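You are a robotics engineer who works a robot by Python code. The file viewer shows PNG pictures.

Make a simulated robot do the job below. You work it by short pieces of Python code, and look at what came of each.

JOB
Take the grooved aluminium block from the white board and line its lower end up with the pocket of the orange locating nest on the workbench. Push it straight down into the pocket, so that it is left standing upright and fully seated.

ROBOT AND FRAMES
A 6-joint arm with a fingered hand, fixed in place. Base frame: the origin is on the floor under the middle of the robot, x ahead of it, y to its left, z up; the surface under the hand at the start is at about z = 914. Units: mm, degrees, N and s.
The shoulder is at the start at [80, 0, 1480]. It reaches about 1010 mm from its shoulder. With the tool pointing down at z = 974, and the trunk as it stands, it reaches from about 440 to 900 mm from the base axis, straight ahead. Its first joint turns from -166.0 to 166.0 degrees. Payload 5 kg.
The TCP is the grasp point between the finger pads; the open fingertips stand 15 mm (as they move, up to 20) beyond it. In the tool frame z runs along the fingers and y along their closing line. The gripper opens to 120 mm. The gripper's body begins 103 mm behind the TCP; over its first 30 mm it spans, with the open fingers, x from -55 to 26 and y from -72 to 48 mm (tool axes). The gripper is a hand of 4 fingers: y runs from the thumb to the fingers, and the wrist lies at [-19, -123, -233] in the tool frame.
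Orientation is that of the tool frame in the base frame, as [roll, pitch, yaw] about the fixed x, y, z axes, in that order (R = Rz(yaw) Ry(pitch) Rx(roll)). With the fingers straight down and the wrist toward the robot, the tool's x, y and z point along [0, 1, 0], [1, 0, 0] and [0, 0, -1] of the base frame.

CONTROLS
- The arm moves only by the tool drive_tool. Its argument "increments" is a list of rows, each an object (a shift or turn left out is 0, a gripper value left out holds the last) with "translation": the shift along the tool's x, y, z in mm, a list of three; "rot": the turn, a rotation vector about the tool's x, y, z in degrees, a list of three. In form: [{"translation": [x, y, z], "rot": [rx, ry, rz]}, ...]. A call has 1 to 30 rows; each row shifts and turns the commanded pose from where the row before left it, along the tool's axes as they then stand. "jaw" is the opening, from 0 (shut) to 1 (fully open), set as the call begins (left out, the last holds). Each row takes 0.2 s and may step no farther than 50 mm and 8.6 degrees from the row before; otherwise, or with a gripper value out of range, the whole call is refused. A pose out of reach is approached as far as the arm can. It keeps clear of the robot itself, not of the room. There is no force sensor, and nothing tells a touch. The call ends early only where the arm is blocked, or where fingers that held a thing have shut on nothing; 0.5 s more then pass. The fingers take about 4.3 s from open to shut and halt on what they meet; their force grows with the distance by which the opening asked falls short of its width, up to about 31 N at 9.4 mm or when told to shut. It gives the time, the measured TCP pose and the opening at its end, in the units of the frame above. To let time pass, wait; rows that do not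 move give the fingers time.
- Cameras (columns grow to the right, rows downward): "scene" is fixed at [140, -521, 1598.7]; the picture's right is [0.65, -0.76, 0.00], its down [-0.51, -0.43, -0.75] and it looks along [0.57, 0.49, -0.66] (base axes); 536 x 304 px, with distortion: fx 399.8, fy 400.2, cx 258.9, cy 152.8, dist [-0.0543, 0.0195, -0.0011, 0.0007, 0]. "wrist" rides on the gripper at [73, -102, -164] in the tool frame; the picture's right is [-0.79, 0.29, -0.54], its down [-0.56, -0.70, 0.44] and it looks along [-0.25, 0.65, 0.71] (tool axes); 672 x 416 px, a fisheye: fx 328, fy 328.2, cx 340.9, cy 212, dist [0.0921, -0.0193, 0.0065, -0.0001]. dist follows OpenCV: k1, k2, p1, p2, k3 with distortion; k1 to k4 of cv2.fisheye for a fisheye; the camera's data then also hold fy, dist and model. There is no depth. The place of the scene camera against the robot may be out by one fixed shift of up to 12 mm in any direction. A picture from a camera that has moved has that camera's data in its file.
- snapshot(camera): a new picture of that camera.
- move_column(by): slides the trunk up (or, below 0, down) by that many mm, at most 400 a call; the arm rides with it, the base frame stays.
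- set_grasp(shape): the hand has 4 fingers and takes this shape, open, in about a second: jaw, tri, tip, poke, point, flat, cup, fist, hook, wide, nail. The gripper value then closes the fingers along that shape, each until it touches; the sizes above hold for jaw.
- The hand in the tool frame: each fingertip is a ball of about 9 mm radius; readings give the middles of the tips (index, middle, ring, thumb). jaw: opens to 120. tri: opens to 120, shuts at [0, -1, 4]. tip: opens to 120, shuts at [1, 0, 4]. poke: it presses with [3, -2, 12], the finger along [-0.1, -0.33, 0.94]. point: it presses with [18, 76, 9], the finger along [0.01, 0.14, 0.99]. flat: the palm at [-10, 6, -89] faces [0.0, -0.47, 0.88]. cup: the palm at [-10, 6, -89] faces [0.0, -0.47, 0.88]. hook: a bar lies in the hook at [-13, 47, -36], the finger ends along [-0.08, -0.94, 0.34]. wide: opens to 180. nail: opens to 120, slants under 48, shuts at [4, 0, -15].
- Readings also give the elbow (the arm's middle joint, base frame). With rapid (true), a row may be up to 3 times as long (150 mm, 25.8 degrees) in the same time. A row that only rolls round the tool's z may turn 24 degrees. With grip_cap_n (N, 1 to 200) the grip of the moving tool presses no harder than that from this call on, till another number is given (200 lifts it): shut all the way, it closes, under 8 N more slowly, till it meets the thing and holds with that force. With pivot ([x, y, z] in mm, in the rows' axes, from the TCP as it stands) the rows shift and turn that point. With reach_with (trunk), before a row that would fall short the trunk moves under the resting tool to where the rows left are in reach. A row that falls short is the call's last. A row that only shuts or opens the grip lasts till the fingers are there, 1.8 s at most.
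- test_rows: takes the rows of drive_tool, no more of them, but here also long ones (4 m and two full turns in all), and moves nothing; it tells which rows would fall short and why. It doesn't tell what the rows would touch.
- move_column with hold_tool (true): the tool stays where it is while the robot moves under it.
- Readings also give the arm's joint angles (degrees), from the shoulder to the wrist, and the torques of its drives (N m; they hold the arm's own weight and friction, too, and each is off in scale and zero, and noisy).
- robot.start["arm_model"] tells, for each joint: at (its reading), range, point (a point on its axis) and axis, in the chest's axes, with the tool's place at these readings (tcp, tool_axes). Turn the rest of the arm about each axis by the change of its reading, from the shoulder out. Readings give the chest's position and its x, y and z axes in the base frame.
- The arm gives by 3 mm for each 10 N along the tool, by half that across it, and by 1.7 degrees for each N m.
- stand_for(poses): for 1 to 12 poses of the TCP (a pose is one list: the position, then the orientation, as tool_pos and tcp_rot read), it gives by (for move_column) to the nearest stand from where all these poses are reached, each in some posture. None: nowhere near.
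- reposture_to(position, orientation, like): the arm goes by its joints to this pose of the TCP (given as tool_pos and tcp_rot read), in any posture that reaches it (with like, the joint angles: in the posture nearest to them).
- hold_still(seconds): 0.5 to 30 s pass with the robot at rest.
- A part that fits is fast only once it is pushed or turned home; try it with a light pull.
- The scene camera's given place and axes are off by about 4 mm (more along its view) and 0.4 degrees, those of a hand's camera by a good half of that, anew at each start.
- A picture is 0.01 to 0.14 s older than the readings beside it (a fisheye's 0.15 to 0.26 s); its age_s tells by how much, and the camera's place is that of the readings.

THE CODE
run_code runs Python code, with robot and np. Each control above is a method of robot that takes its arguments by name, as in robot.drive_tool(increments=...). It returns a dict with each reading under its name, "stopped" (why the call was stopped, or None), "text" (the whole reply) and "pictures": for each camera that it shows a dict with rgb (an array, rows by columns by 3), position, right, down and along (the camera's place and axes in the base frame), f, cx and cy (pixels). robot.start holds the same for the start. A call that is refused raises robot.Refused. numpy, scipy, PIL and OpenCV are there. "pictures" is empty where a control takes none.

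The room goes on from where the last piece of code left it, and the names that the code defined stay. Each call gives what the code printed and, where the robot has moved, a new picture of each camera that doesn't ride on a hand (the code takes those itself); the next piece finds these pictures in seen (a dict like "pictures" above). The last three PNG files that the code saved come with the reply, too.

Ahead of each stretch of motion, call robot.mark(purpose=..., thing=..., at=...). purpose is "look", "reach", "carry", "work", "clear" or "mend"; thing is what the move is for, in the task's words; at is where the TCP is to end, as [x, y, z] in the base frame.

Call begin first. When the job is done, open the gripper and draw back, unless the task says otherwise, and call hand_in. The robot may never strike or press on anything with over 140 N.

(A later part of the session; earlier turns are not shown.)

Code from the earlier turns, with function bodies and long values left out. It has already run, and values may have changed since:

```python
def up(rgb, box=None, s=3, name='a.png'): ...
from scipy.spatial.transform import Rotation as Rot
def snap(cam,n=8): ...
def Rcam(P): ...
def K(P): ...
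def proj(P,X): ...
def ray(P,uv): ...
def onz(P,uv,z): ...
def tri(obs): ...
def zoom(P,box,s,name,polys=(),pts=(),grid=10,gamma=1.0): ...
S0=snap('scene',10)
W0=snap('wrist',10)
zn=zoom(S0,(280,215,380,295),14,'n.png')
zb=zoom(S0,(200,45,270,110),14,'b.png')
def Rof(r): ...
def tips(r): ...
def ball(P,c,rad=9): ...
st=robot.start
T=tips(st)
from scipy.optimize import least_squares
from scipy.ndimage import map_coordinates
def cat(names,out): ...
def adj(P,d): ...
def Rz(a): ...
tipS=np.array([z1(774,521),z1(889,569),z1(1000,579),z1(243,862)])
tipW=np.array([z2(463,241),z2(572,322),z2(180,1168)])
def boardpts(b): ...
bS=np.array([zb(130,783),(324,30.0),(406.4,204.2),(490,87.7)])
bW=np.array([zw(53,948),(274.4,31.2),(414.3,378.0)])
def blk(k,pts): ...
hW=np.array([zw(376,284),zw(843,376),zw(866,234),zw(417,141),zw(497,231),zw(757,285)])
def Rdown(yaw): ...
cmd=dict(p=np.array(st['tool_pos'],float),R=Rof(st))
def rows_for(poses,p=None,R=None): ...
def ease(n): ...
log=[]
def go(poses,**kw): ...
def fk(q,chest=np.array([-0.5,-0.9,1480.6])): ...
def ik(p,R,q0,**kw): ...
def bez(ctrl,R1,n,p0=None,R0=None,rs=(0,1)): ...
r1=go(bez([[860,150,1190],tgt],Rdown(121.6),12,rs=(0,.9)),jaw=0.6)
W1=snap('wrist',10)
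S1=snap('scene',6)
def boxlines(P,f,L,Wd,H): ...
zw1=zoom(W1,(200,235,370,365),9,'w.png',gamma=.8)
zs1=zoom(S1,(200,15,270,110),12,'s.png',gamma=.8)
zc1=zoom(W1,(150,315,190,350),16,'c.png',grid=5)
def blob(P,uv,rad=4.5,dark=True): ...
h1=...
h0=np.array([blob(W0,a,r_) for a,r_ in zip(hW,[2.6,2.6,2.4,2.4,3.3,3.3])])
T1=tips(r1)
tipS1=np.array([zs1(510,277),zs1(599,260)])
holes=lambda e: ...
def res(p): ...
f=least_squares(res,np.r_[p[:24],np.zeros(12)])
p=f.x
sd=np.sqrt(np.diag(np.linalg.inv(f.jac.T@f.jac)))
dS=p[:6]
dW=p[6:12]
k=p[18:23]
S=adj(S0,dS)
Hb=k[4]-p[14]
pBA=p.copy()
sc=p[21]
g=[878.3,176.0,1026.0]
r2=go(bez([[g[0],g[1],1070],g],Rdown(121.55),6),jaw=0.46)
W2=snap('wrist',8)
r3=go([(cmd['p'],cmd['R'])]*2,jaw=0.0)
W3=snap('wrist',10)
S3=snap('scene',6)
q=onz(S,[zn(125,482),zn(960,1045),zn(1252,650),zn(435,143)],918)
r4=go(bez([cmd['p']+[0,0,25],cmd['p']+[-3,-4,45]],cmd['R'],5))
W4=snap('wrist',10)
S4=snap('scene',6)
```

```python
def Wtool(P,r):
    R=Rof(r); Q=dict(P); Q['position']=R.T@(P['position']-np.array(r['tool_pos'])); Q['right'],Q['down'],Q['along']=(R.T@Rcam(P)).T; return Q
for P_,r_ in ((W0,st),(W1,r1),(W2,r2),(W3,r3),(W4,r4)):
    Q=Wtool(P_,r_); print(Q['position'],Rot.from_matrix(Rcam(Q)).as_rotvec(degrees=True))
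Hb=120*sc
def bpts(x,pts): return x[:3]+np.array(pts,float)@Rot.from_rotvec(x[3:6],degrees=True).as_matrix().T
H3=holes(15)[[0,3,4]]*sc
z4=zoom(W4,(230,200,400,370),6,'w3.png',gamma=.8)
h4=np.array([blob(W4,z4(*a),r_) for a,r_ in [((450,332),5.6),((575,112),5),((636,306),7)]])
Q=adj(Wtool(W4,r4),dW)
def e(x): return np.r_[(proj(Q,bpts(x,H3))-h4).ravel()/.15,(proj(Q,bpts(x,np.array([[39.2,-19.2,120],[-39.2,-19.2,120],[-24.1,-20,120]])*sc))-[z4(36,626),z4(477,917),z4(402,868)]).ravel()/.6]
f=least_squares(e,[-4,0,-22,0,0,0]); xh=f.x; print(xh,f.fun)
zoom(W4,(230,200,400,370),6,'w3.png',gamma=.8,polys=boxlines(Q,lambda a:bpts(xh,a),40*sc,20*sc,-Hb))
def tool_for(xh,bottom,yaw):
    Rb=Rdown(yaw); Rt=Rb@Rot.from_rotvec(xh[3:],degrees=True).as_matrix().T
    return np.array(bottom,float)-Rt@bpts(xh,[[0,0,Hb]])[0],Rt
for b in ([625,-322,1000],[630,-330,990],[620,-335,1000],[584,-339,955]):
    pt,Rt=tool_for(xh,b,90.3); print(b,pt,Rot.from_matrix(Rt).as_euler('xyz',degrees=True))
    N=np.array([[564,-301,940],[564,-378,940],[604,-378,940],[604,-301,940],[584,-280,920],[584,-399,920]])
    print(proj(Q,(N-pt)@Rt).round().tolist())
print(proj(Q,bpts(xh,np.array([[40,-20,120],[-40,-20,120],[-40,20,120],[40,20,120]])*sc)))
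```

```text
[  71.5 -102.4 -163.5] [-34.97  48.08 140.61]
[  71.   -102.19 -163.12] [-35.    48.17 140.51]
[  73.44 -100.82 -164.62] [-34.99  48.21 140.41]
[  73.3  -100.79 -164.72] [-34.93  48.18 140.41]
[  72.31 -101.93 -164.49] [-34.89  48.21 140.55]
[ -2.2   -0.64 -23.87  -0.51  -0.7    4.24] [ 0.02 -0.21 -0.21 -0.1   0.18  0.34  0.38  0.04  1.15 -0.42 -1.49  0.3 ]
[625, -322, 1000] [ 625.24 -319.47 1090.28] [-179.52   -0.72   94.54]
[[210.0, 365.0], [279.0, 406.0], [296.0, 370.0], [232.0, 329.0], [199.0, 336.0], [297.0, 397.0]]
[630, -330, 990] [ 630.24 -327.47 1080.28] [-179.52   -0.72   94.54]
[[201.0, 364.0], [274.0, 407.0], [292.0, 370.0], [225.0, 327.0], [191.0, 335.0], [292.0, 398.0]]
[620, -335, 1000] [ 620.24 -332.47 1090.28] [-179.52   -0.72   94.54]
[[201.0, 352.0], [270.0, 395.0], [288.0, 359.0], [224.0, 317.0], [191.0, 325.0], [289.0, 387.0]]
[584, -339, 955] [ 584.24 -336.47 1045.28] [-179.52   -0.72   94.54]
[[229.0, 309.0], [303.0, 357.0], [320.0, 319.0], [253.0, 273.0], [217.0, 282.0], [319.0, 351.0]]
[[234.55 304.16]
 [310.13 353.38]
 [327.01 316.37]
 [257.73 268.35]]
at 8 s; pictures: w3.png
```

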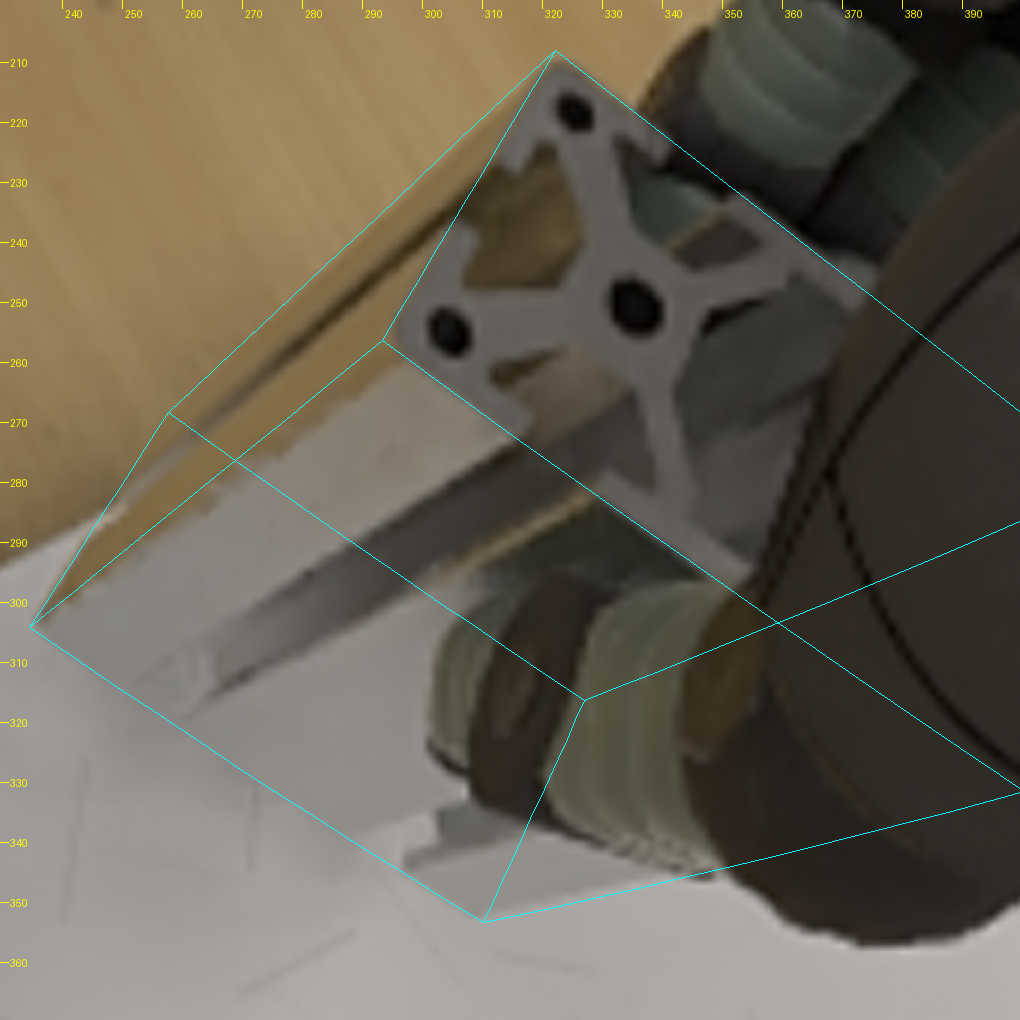

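```python
pt,Rt=tool_for(xh,[620,-330,995],90.3)
robot.mark(purpose='carry',thing='grooved aluminium block',at=[584,-336,1040])
pl=bez([[830,100,1115],[690,-300,1120],pt],Rt,22)
print(robot.test_rows(increments=rows_for(pl))['text'], max(np.linalg.norm(r_['translation']) for r_ in rows_for(pl)))
r5=go(pl)
W5=snap('wrist',16); S5=snap('scene',6)
z5=zoom(W5,(160,200,380,416),7,'w.png',gamma=.8)
zs5=zoom(S5,(270,150,400,300),8,'s.png',gamma=.8);
```

```text
every row is in reach
fingertips at the last pose, as now bent (base frame): [[642.0, -319.0, 1082.0], [643.0, -340.0, 1081.0], [642.0, -362.0, 1085.0], [592.0, -329.0, 1083.0]] 38.80366225467847
time_s: 9.5
tool_pos: [833.3, 85.1, 1094.7]
tcp_rot: [179.7, 0.0, 117.0]
opening: 12.7
shape: jaw
fingertips: [[8.4, 14.4, 4.9], [-13.9, 14.0, 3.7], [-36.2, 14.4, 0.0], [0.2, -14.0, 3.2]]
joint angles: [-1.1, 47.1, 0.0, 65.7, 15.6, -78.9, -24.3]
joint torques: [-2.82, 30.53, 0.34, 9.91, 0.79, 1.21, 0.22]
elbow: [402.7, 3.8, 1230.4]
joints allow a turn about the tool's z of: [100.0, -40.0]
trunk travel left (down, up): [-759.0, 81.0]
chest position: [-0.2, -1.2, 1480.2]
chest axes: [[1.0, 0.0, 0.0002], [0.0, 1.0, 0.0008], [-0.0002, -0.0008, 1.0]]
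stopped in row 6: the held thing left the tool; the commanded pose is now the measured one
stopped stopped in row 6: the held thing left the tool; the commanded pose is now the measured one | cmd [ 620.24 -327.47 1085.28] [-179.52   -0.72   94.54]
at 10 s; pictures: scene, w.png, s.png
```

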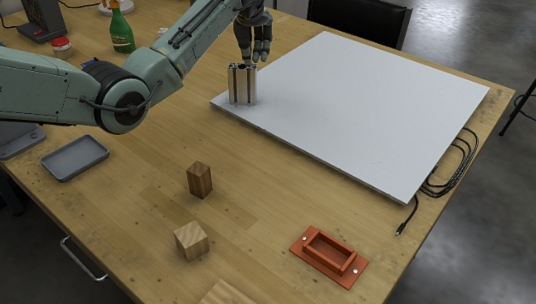

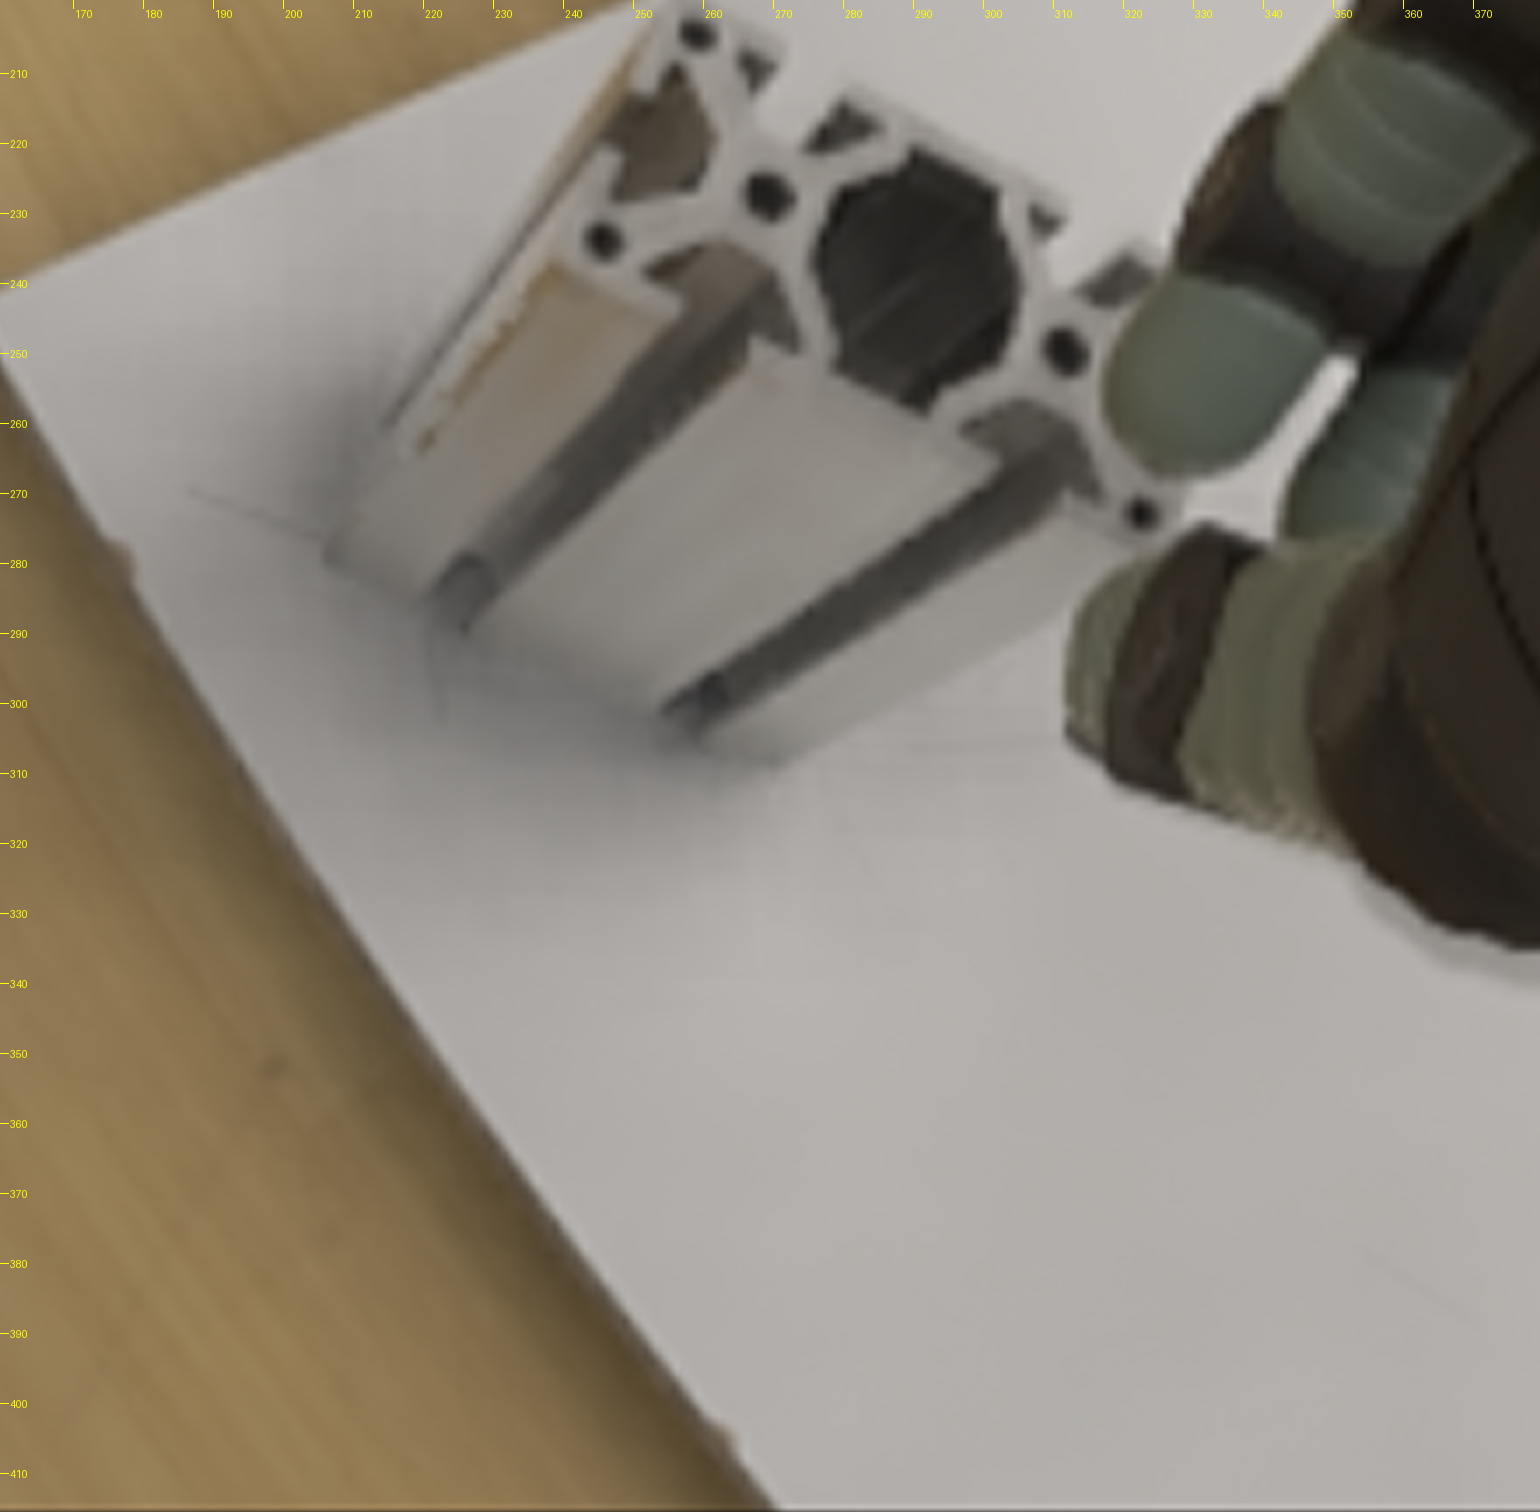

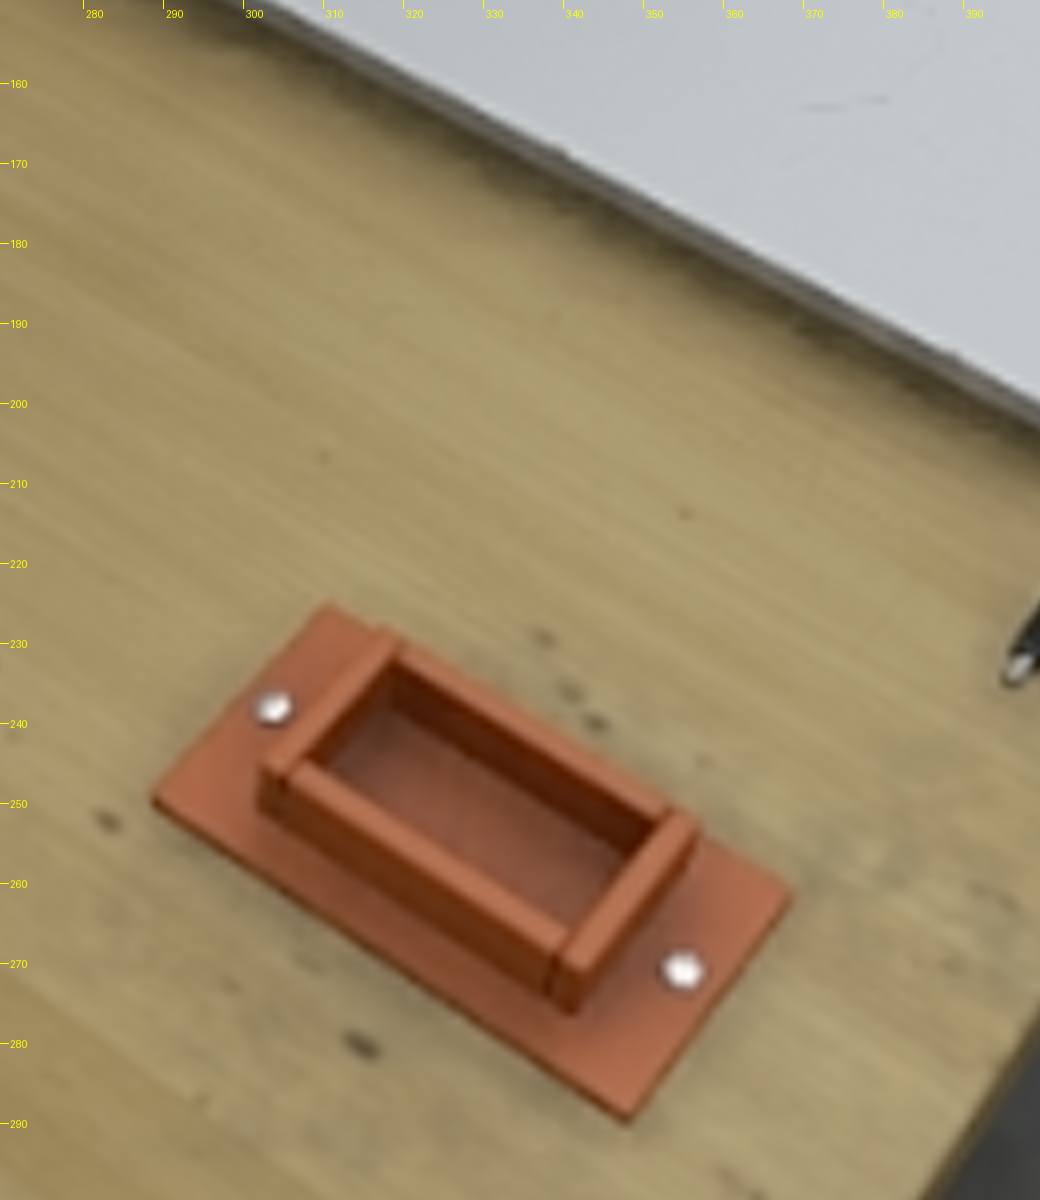

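```python
rr=robot.snapshot(camera='wrist'); print(rr['text'])
W5=snap('wrist',12); S5=snap('scene',6)
print(W5['position'],W5['sd'])
z5=zoom(W5,(140,185,380,335),6,'w.png',gamma=.8)
h5=np.array([blob(W5,a,r_) for a,r_ in [((245.7,234),4),((322.5,273),3.6),((259,204.3),3.6),((269.3,227.6),4.8),((311.7,250),4.8)]])
Wq=adj(W5,dW)
f=least_squares(lambda x:(proj(Wq,blk([x[0],x[1],x[2],sc,x[3]],holes(15)[[0,1,3,4,5]]))-h5).ravel(),[860,130,121,1048]); print(f.x,f.fun)
f=least_squares(lambda x:(proj(Wq,blk([x[0],x[1],x[2],sc,1048.1],holes(15)[[0,1,3,4,5]]))-h5).ravel(),[860,130,121]); print(f.x,f.fun)
k2=np.array([*f.x,sc,1048.1])
zoom(W5,(140,185,380,335),6,'w.png',gamma=.8,polys=boxlines(Wq,lambda x:blk(k2,x),40,20,Hb),pts=list(h5)+list(proj(Wq,boardpts(pBA[12:18])[:1])))
zoom(S5,(200,25,290,120),10,'s.png',gamma=.8,polys=boxlines(S,lambda x:blk(k2,x),40,20,Hb),pts=proj(S,boardpts(pBA[12:18])[:1]));
```

```text
taken
[ 710.7  104.8 1257.6] 3.901474933694162
[ 853.39  128.16  123.82 1049.44] [-0.03  0.05  0.06 -0.02  0.08 -0.06 -0.01  0.01 -0.1   0.02]
[854.24 128.34 123.78] [ 0.18  0.06 -0.23 -0.2   0.21  0.15  0.05  0.08 -0.31 -0.03]
at 10 s; pictures: w.png, s.png
```

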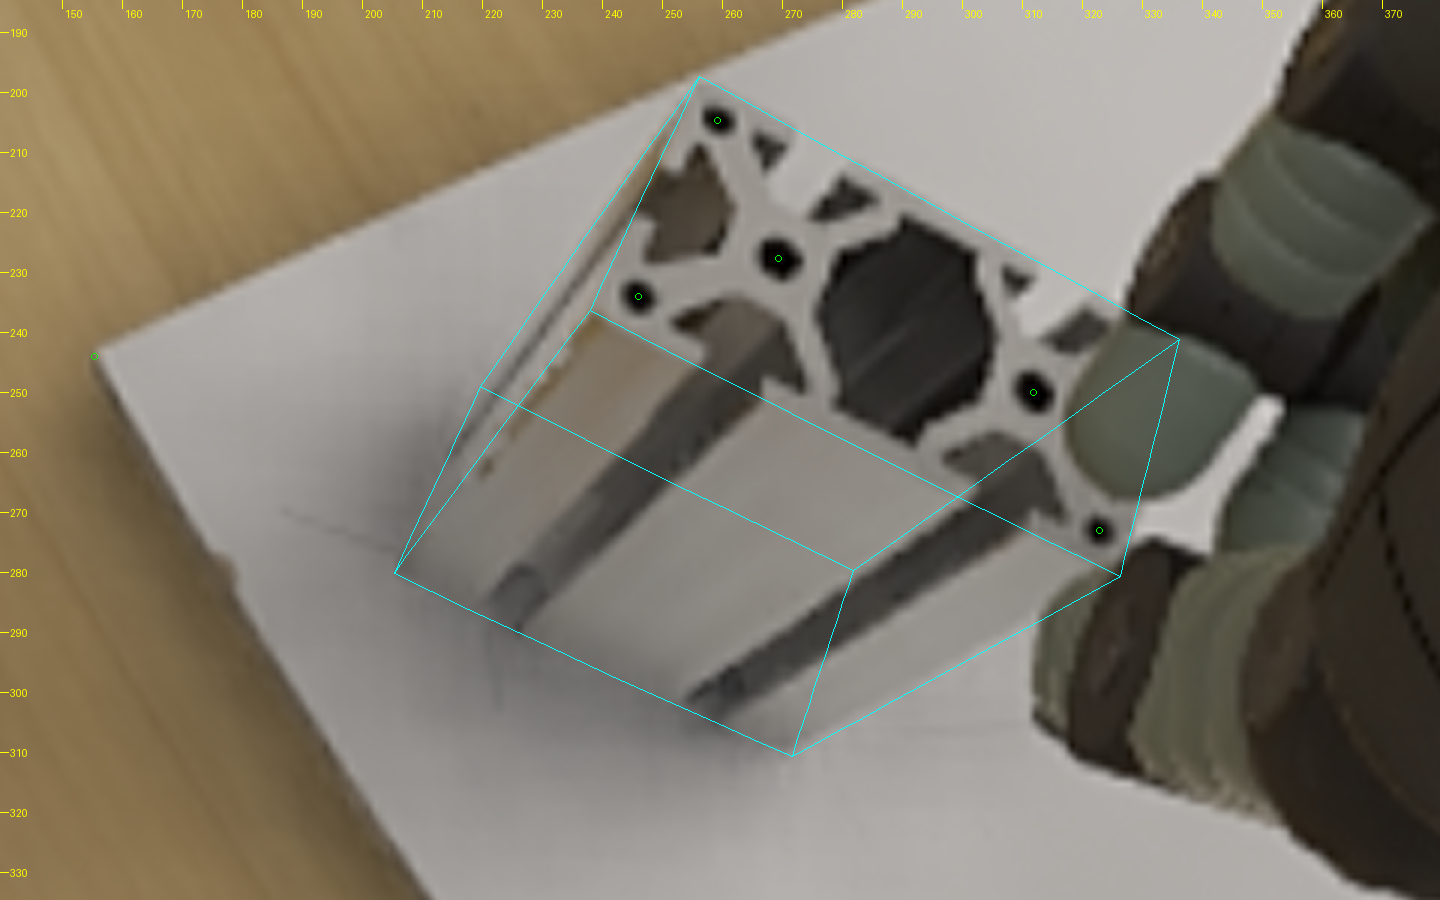

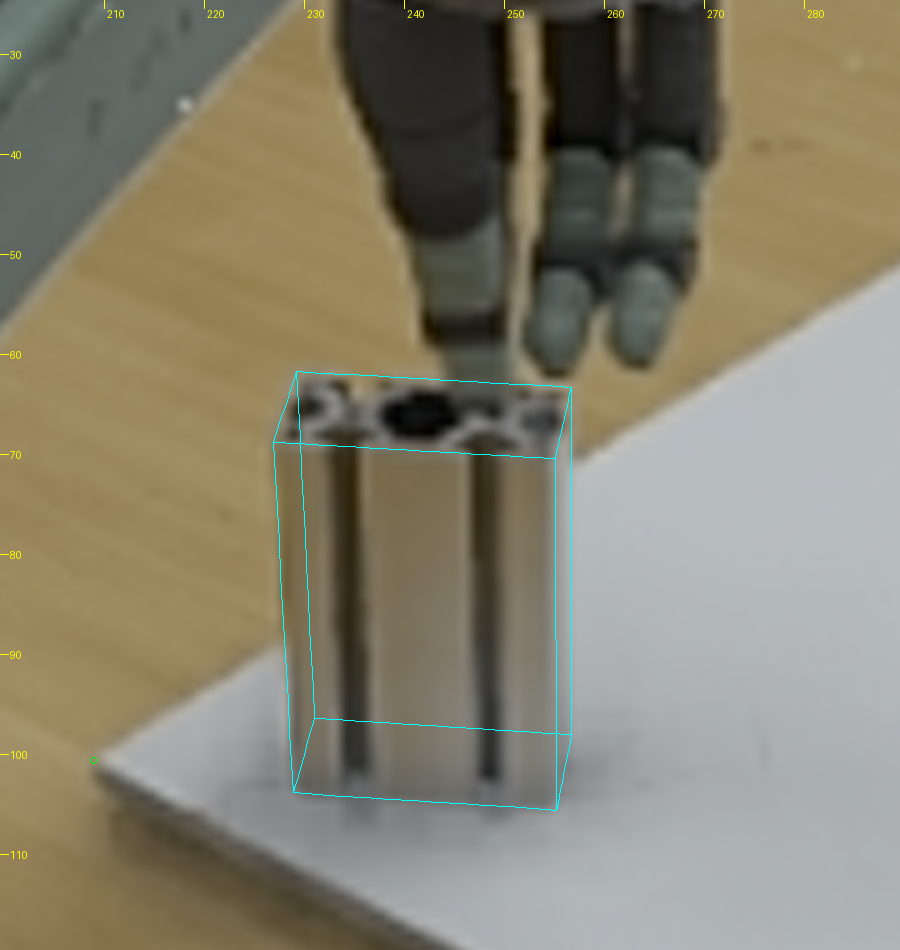

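```python
cmd['p']=np.array(r5['tool_pos'],float); cmd['R']=Rof(r5)
def go(poses,**kw):
    r=robot.drive_tool(increments=rows_for(poses),**kw)
    cmd['p'],cmd['R']=np.array(poses[-1][0],float),poses[-1][1]; log.append(r)
    if r['stopped']: cmd['p']=np.array(r['tool_pos'],float); cmd['R']=Rof(r)
    print({k_:r[k_] for k_ in('time_s','tool_pos','tcp_rot','opening','fingertips','joint torques','stopped')}); print('  cmd',cmd['p'],Rot.from_matrix(cmd['R']).as_euler('xyz',degrees=True))
    return r
g=np.r_[k2[:2]+4.5*Rz(123.8)[:2,0],1010.]
robot.mark(purpose='mend',thing='grooved aluminium block',at=g.tolist())
pl=bez([[g[0],g[1],1098],[g[0],g[1],1075]],Rdown(123.8),8)
print(robot.test_rows(increments=rows_for(pl+[(g,Rdown(123.8))]))['text'])
r6=go(pl,jaw=0.5)
W6=snap('wrist',10)
Wq=adj(W6,dW); pr=proj(Wq,blk(k2,holes(15)))
h6=np.array([blob(W6,pr[i],r_) for i,r_ in [(0,5),(3,4.6),(4,6)]])
f=least_squares(lambda x:(proj(Wq,blk([x[0],x[1],x[2],sc,1048.1],holes(15)[[0,3,4]]))-h6).ravel(),[860,130,121]); print(f.x,f.fun,Wtool(W6,r6)['position'])
zoom(W6,(200,210,380,370),6,'w.png',gamma=.8,polys=boxlines(Wq,lambda x:blk(k2,x),40,20,Hb),pts=h6);
```

```text
every row is in reach
fingertips at the last pose, as now bent (base frame): [[857.0, 146.0, 1005.0], [868.0, 127.0, 1005.0], [881.0, 109.0, 1010.0], [843.0, 127.0, 1007.0]]
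{'time_s': 11.7, 'tool_pos': [854.2, 134.3, 1074.3], 'tcp_rot': [-179.9, -0.1, 123.7], 'opening': 58.3, 'fingertips': [[7.8, 38.2, 4.9], [-14.0, 39.7, 4.6], [-36.1, 39.0, 0.1], [-0.7, -39.3, 3.4]], 'joint torques': [-1.44, 30.78, 1.58, 10.76, 1.13, 1.18, 0.23], 'stopped': None}
  cmd [ 851.74  132.08 1075.  ] [180.   -0.  123.8]
[852.58 128.75 124.03] [-0.07  0.02 -0.01 -0.03  0.09 -0.  ] [  72.   -103.31 -163.59]
at 12 s; pictures: scene, w.png
```

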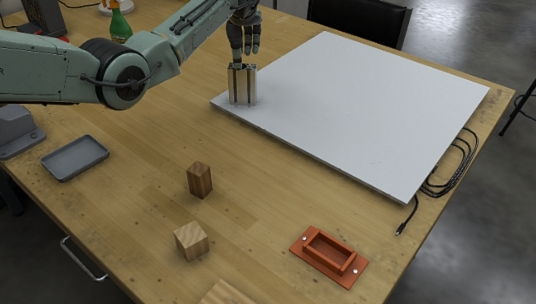

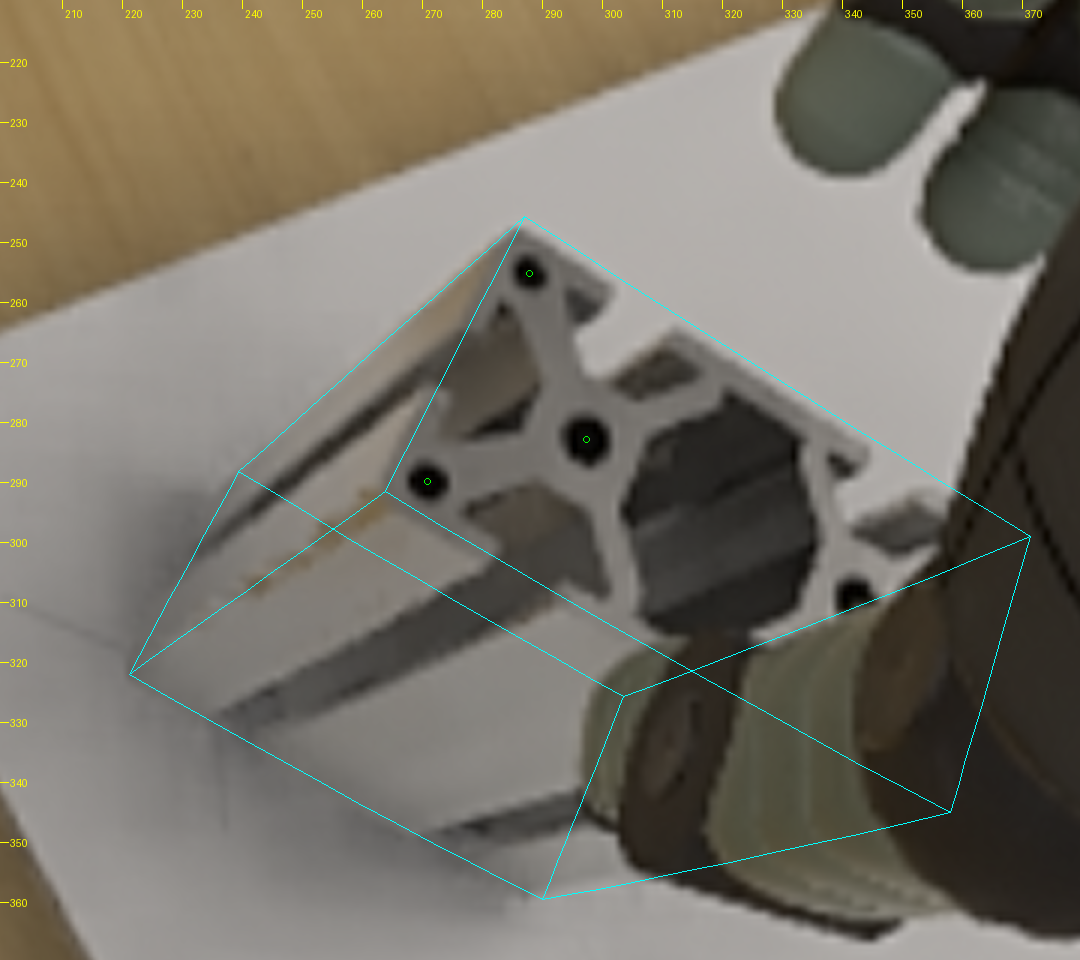

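```python
CT=dict(W6); CT['position']=np.array([72.6,-102.1,-163.9]); CT['right'],CT['down'],CT['along']=Rot.from_rotvec([-34.96,48.17,140.51],degrees=True).as_matrix().T
Q=adj(CT,dW)
f=least_squares(lambda x:(proj(Q,bpts(np.r_[x[:3],0,0,x[3]],H3))-h6).ravel(),[-4,0,26,0]); print(f.x)
d=np.array([f.x[0]+4.5,f.x[1]+1.0,0])
g=cmd['p']+cmd['R']@d; g[2]=1010.5; print(g)
robot.mark(purpose='mend',thing='grooved aluminium block',at=[851,132,1010])
r7=go(bez([[g[0],g[1],1060],g],cmd['R'],6))
W7=snap('wrist',8)
zoom(W7,(230,170,420,380),6,'w2.png',gamma=.7,polys=boxlines(adj(W7,dW),lambda x:blk(k2,x),40,20,Hb))
S7=snap('scene',6)
zoom(S7,(200,25,290,120),10,'s.png',gamma=.7,polys=boxlines(S,lambda x:blk(k2,x),40,20,Hb));
```

```text
[-4.25 -3.25 26.23 -0.24]
[ 849.73  131.03 1010.5 ]
{'time_s': 13.4, 'tool_pos': [850.7, 132.3, 1010.6], 'tcp_rot': [180.0, -0.1, 123.7], 'opening': 58.3, 'fingertips': [[7.8, 38.2, 4.9], [-14.0, 39.7, 4.6], [-36.1, 39.0, 0.1], [-0.7, -39.3, 3.4]], 'joint torques': [-1.83, 31.71, 0.49, 10.52, 0.88, 0.93, 0.13], 'stopped': None}
  cmd [ 849.73  131.03 1010.5 ] [180.    0.  123.8]
at 13 s; pictures: scene, w2.png, s.png
```

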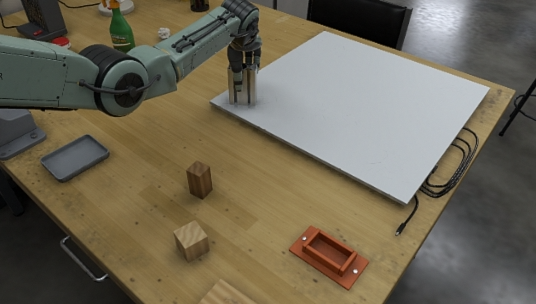

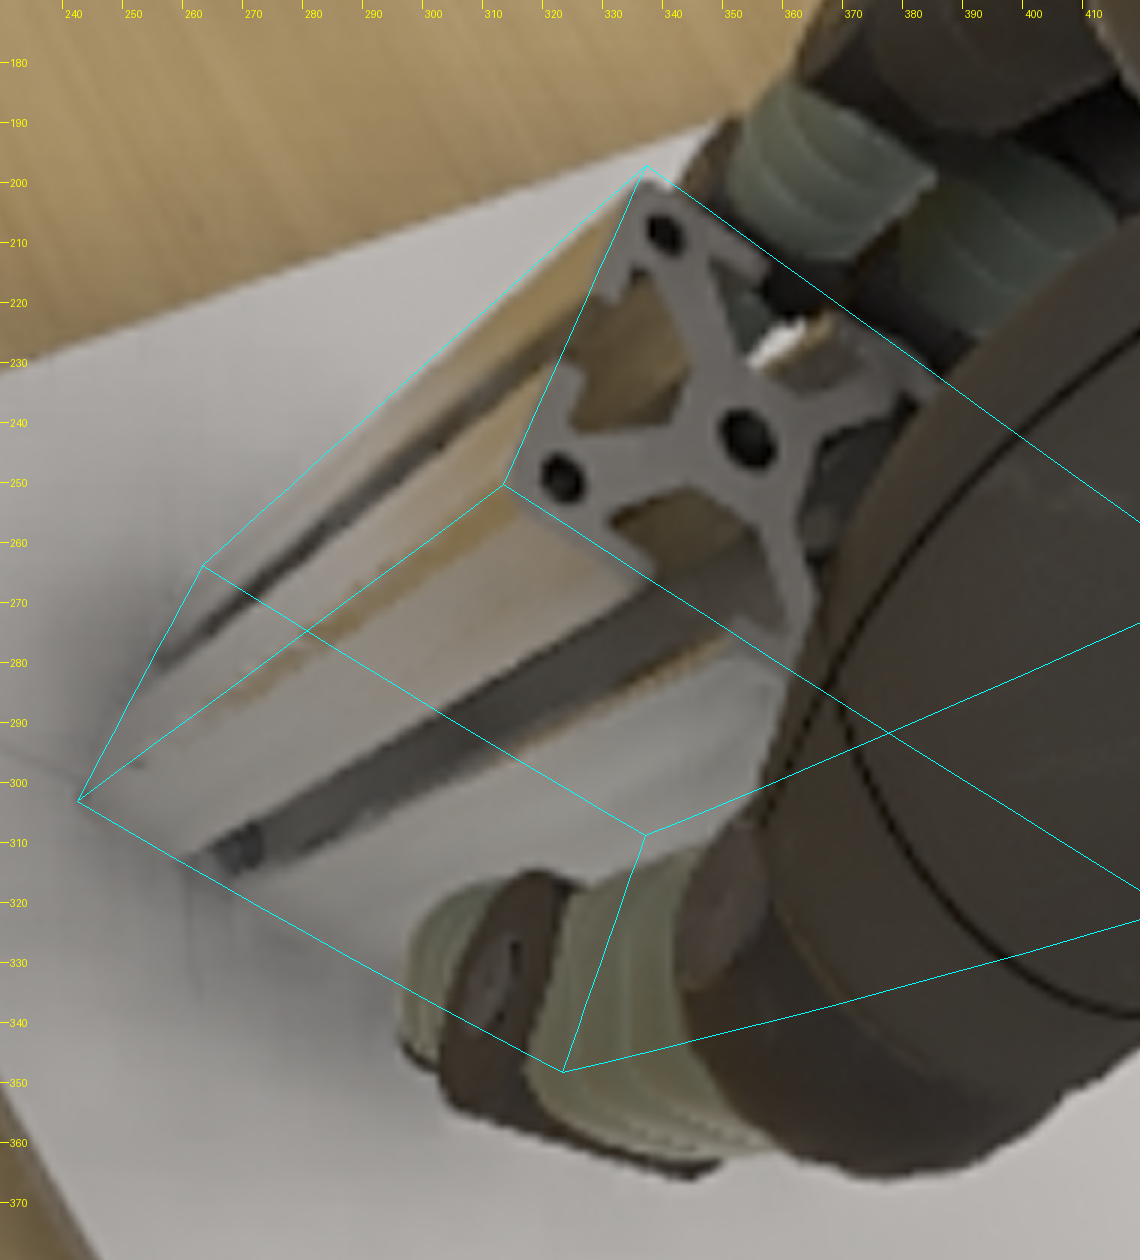

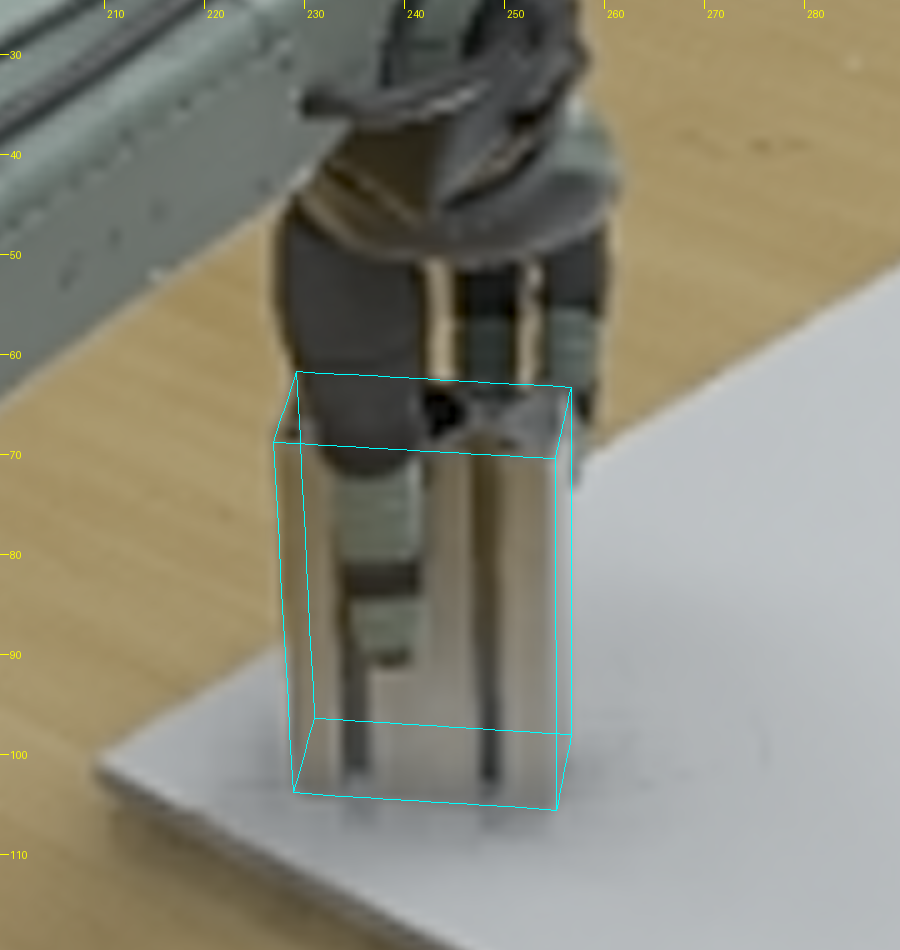

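```python
def holes_in(P,x0):
    pr=proj(Q,bpts(x0,H3)); return np.array([blob(P,pr[i],r_) for i,r_ in enumerate((6,5.2,7.2))])
h7=holes_in(W7,np.array([-4.5,-1,-37.6,0,0,0]))
f=least_squares(lambda x:(proj(Q,bpts(np.r_[x[:3],0,0,x[3]],H3))-h7).ravel(),[-4,0,-37,0]); print('before',f.x,f.fun); x7=f.x
r8=go([(cmd['p'],cmd['R'])]*4,jaw=0.0)
W8=snap('wrist',10)
z8=zoom(W8,(230,170,420,380),6,'w2.png',gamma=.7,pts=h7)
```

```text
before [ -3.89  -0.2  -39.32  -0.08] [ 0.02  0.03  0.04 -0.04 -0.07  0.01]
{'time_s': 15.5, 'tool_pos': [850.5, 132.6, 1008.9], 'tcp_rot': [180.0, -0.1, 123.7], 'opening': 30.0, 'fingertips': [[6.7, 24.1, 5.0], [-13.5, 23.0, 4.1], [-36.2, 21.8, 0.5], [0.7, -27.6, 2.7]], 'joint torques': [-2.36, 32.21, 1.43, 10.57, 0.84, 1.26, 0.16], 'stopped': None}
  cmd [ 849.73  131.03 1010.5 ] [180.    0.  123.8]
at 16 s; pictures: scene, w2.png
```

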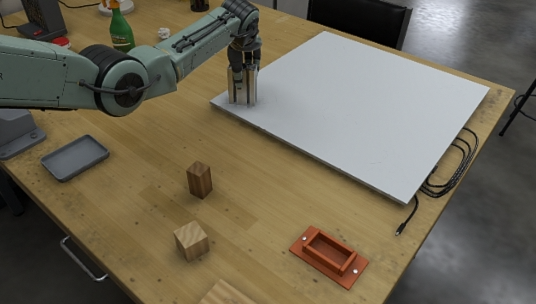

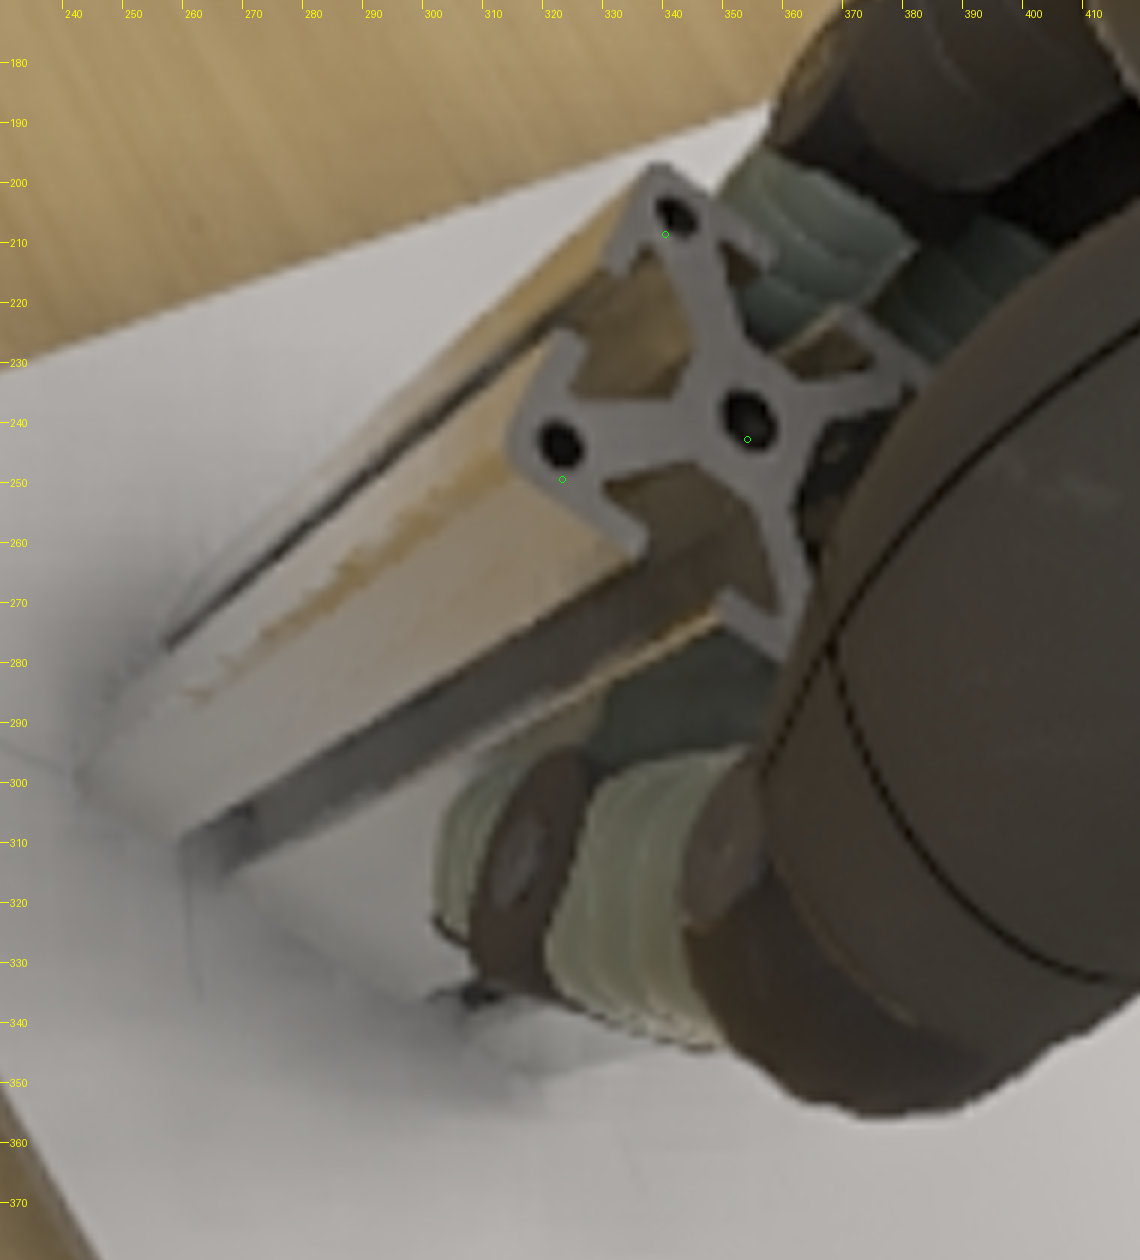

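```python
h8=np.array([blob(W8,z8(*a),r_) for a,r_ in [((561,445),6),((677,217),5.2),((750,420),7.2)]])
def fit4(h,x0=[-4,0,-39,0]):
    f=least_squares(lambda x:(proj(Q,bpts(np.r_[x[:3],0,0,x[3]],H3))-h).ravel(),x0); return f.x,f.fun
def track(P,h): return np.array([blob(P,h[i],r_) for i,r_ in enumerate((6,5.2,7.2))])
print(h8.ravel(),fit4(h8))
robot.mark(purpose='carry',thing='grooved aluminium block',at=[584,-336,1025])
r9=go(bez([cmd['p']+[0,0,22],cmd['p']+[-8,-16,28]],cmd['R'],6))
W9=snap('wrist',10); h9=track(W9,h8); print(h9.ravel(),fit4(h9))
z9=zoom(W9,(230,170,420,380),6,'w2.png',gamma=.7,pts=h8)
```

```text
[322.98 243.8  342.34 205.6  354.38 239.59] (array([ -3.26,   0.45, -39.51,   3.13]), array([ 0.06,  0.01,  0.03, -0.07, -0.1 ,  0.07]))
{'time_s': 17.0, 'tool_pos': [842.2, 116.7, 1038.6], 'tcp_rot': [180.0, -0.1, 123.7], 'opening': 28.5, 'fingertips': [[7.0, 23.0, 4.6], [-13.5, 23.0, 4.1], [-36.2, 21.8, 0.5], [1.2, -27.5, 3.3]], 'joint torques': [-1.89, 32.43, 1.08, 11.03, 0.91, 1.23, 0.25], 'stopped': None}
  cmd [ 841.73  115.03 1038.5 ] [180.    0.  123.8]
[322.11 244.73 341.85 206.15 353.65 240.28] (array([ -2.93,  -0.52, -39.85,   3.19]), array([ 0.07, -0.1 , -0.1 , -0.05,  0.02,  0.16]))
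at 17 s; pictures: scene, w2.png
```

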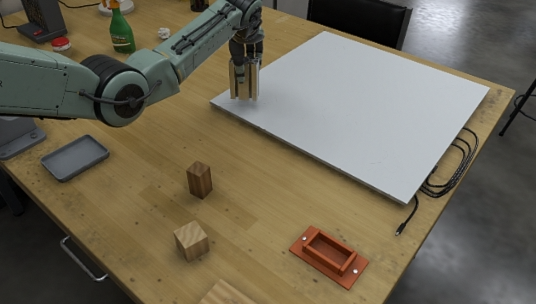

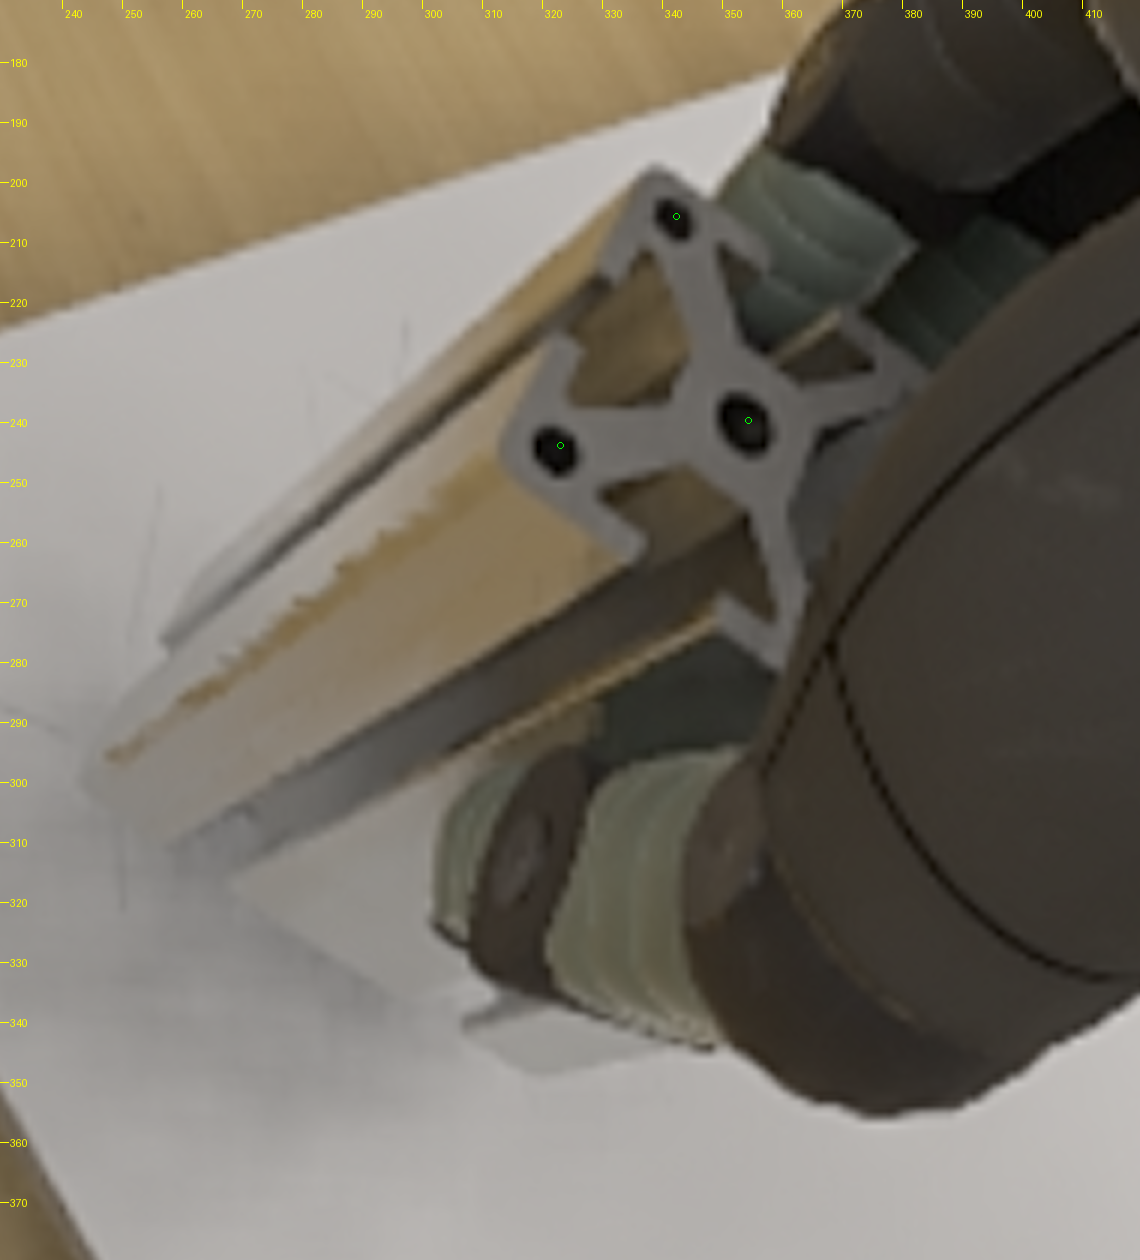

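```python
def e(x): return np.r_[(proj(Q,bpts(x,H3))-h9).ravel()/.15,(proj(Q,bpts(x,np.array([[39.2,-19.2,120],[-39.2,-19.2,120],[-24.1,-20,120]])*sc))-[z9(78,782),z9(540,1076),z9(461,1028)]).ravel()/.8]
f=least_squares(e,[-4,0,-39,0,0,0]); xh=f.x; print(xh,f.fun)
pt,Rt=tool_for(xh,[622,-330,978],90.3)
pl=bez([[800,30,1042],[690,-300,1055],pt],Rt,28)
r10=go(pl)
W10=snap('wrist',16); S10=snap('scene',6)
if not r10['stopped']:
    h10=track(W10,h9); print(h10.ravel(),fit4(h10))
z10=zoom(W10,(160,190,390,416),6,'w.png',gamma=.8,pts=h9)
zs10=zoom(S10,(270,150,400,300),8,'s.png',gamma=.8);
```

```text
[ -3.18   0.04 -39.39  -0.51  -0.42   3.15] [ 0.1  -0.22 -0.26 -0.1   0.12  0.36  0.11 -0.27  0.95 -0.13 -0.88  0.16]
{'time_s': 22.9, 'tool_pos': [622.6, -325.3, 1053.4], 'tcp_rot': [-179.5, -0.6, 93.7], 'opening': 28.1, 'fingertips': [[7.0, 23.0, 4.6], [-14.9, 23.5, 4.4], [-35.8, 23.1, 0.1], [0.2, -27.3, 2.0]], 'joint torques': [-2.43, 25.22, 1.07, 10.55, 1.18, 1.01, 0.3], 'stopped': None}
  cmd [ 621.41 -326.56 1052.76] [-179.5    -0.43   93.44]
[324.98 247.5  342.76 207.7  355.62 241.98] (array([ -4.48,   0.34, -39.51,   1.24]), array([-0.05,  0.02,  0.  ,  0.05,  0.05, -0.07]))
at 23 s; pictures: scene, w.png, s.png
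```

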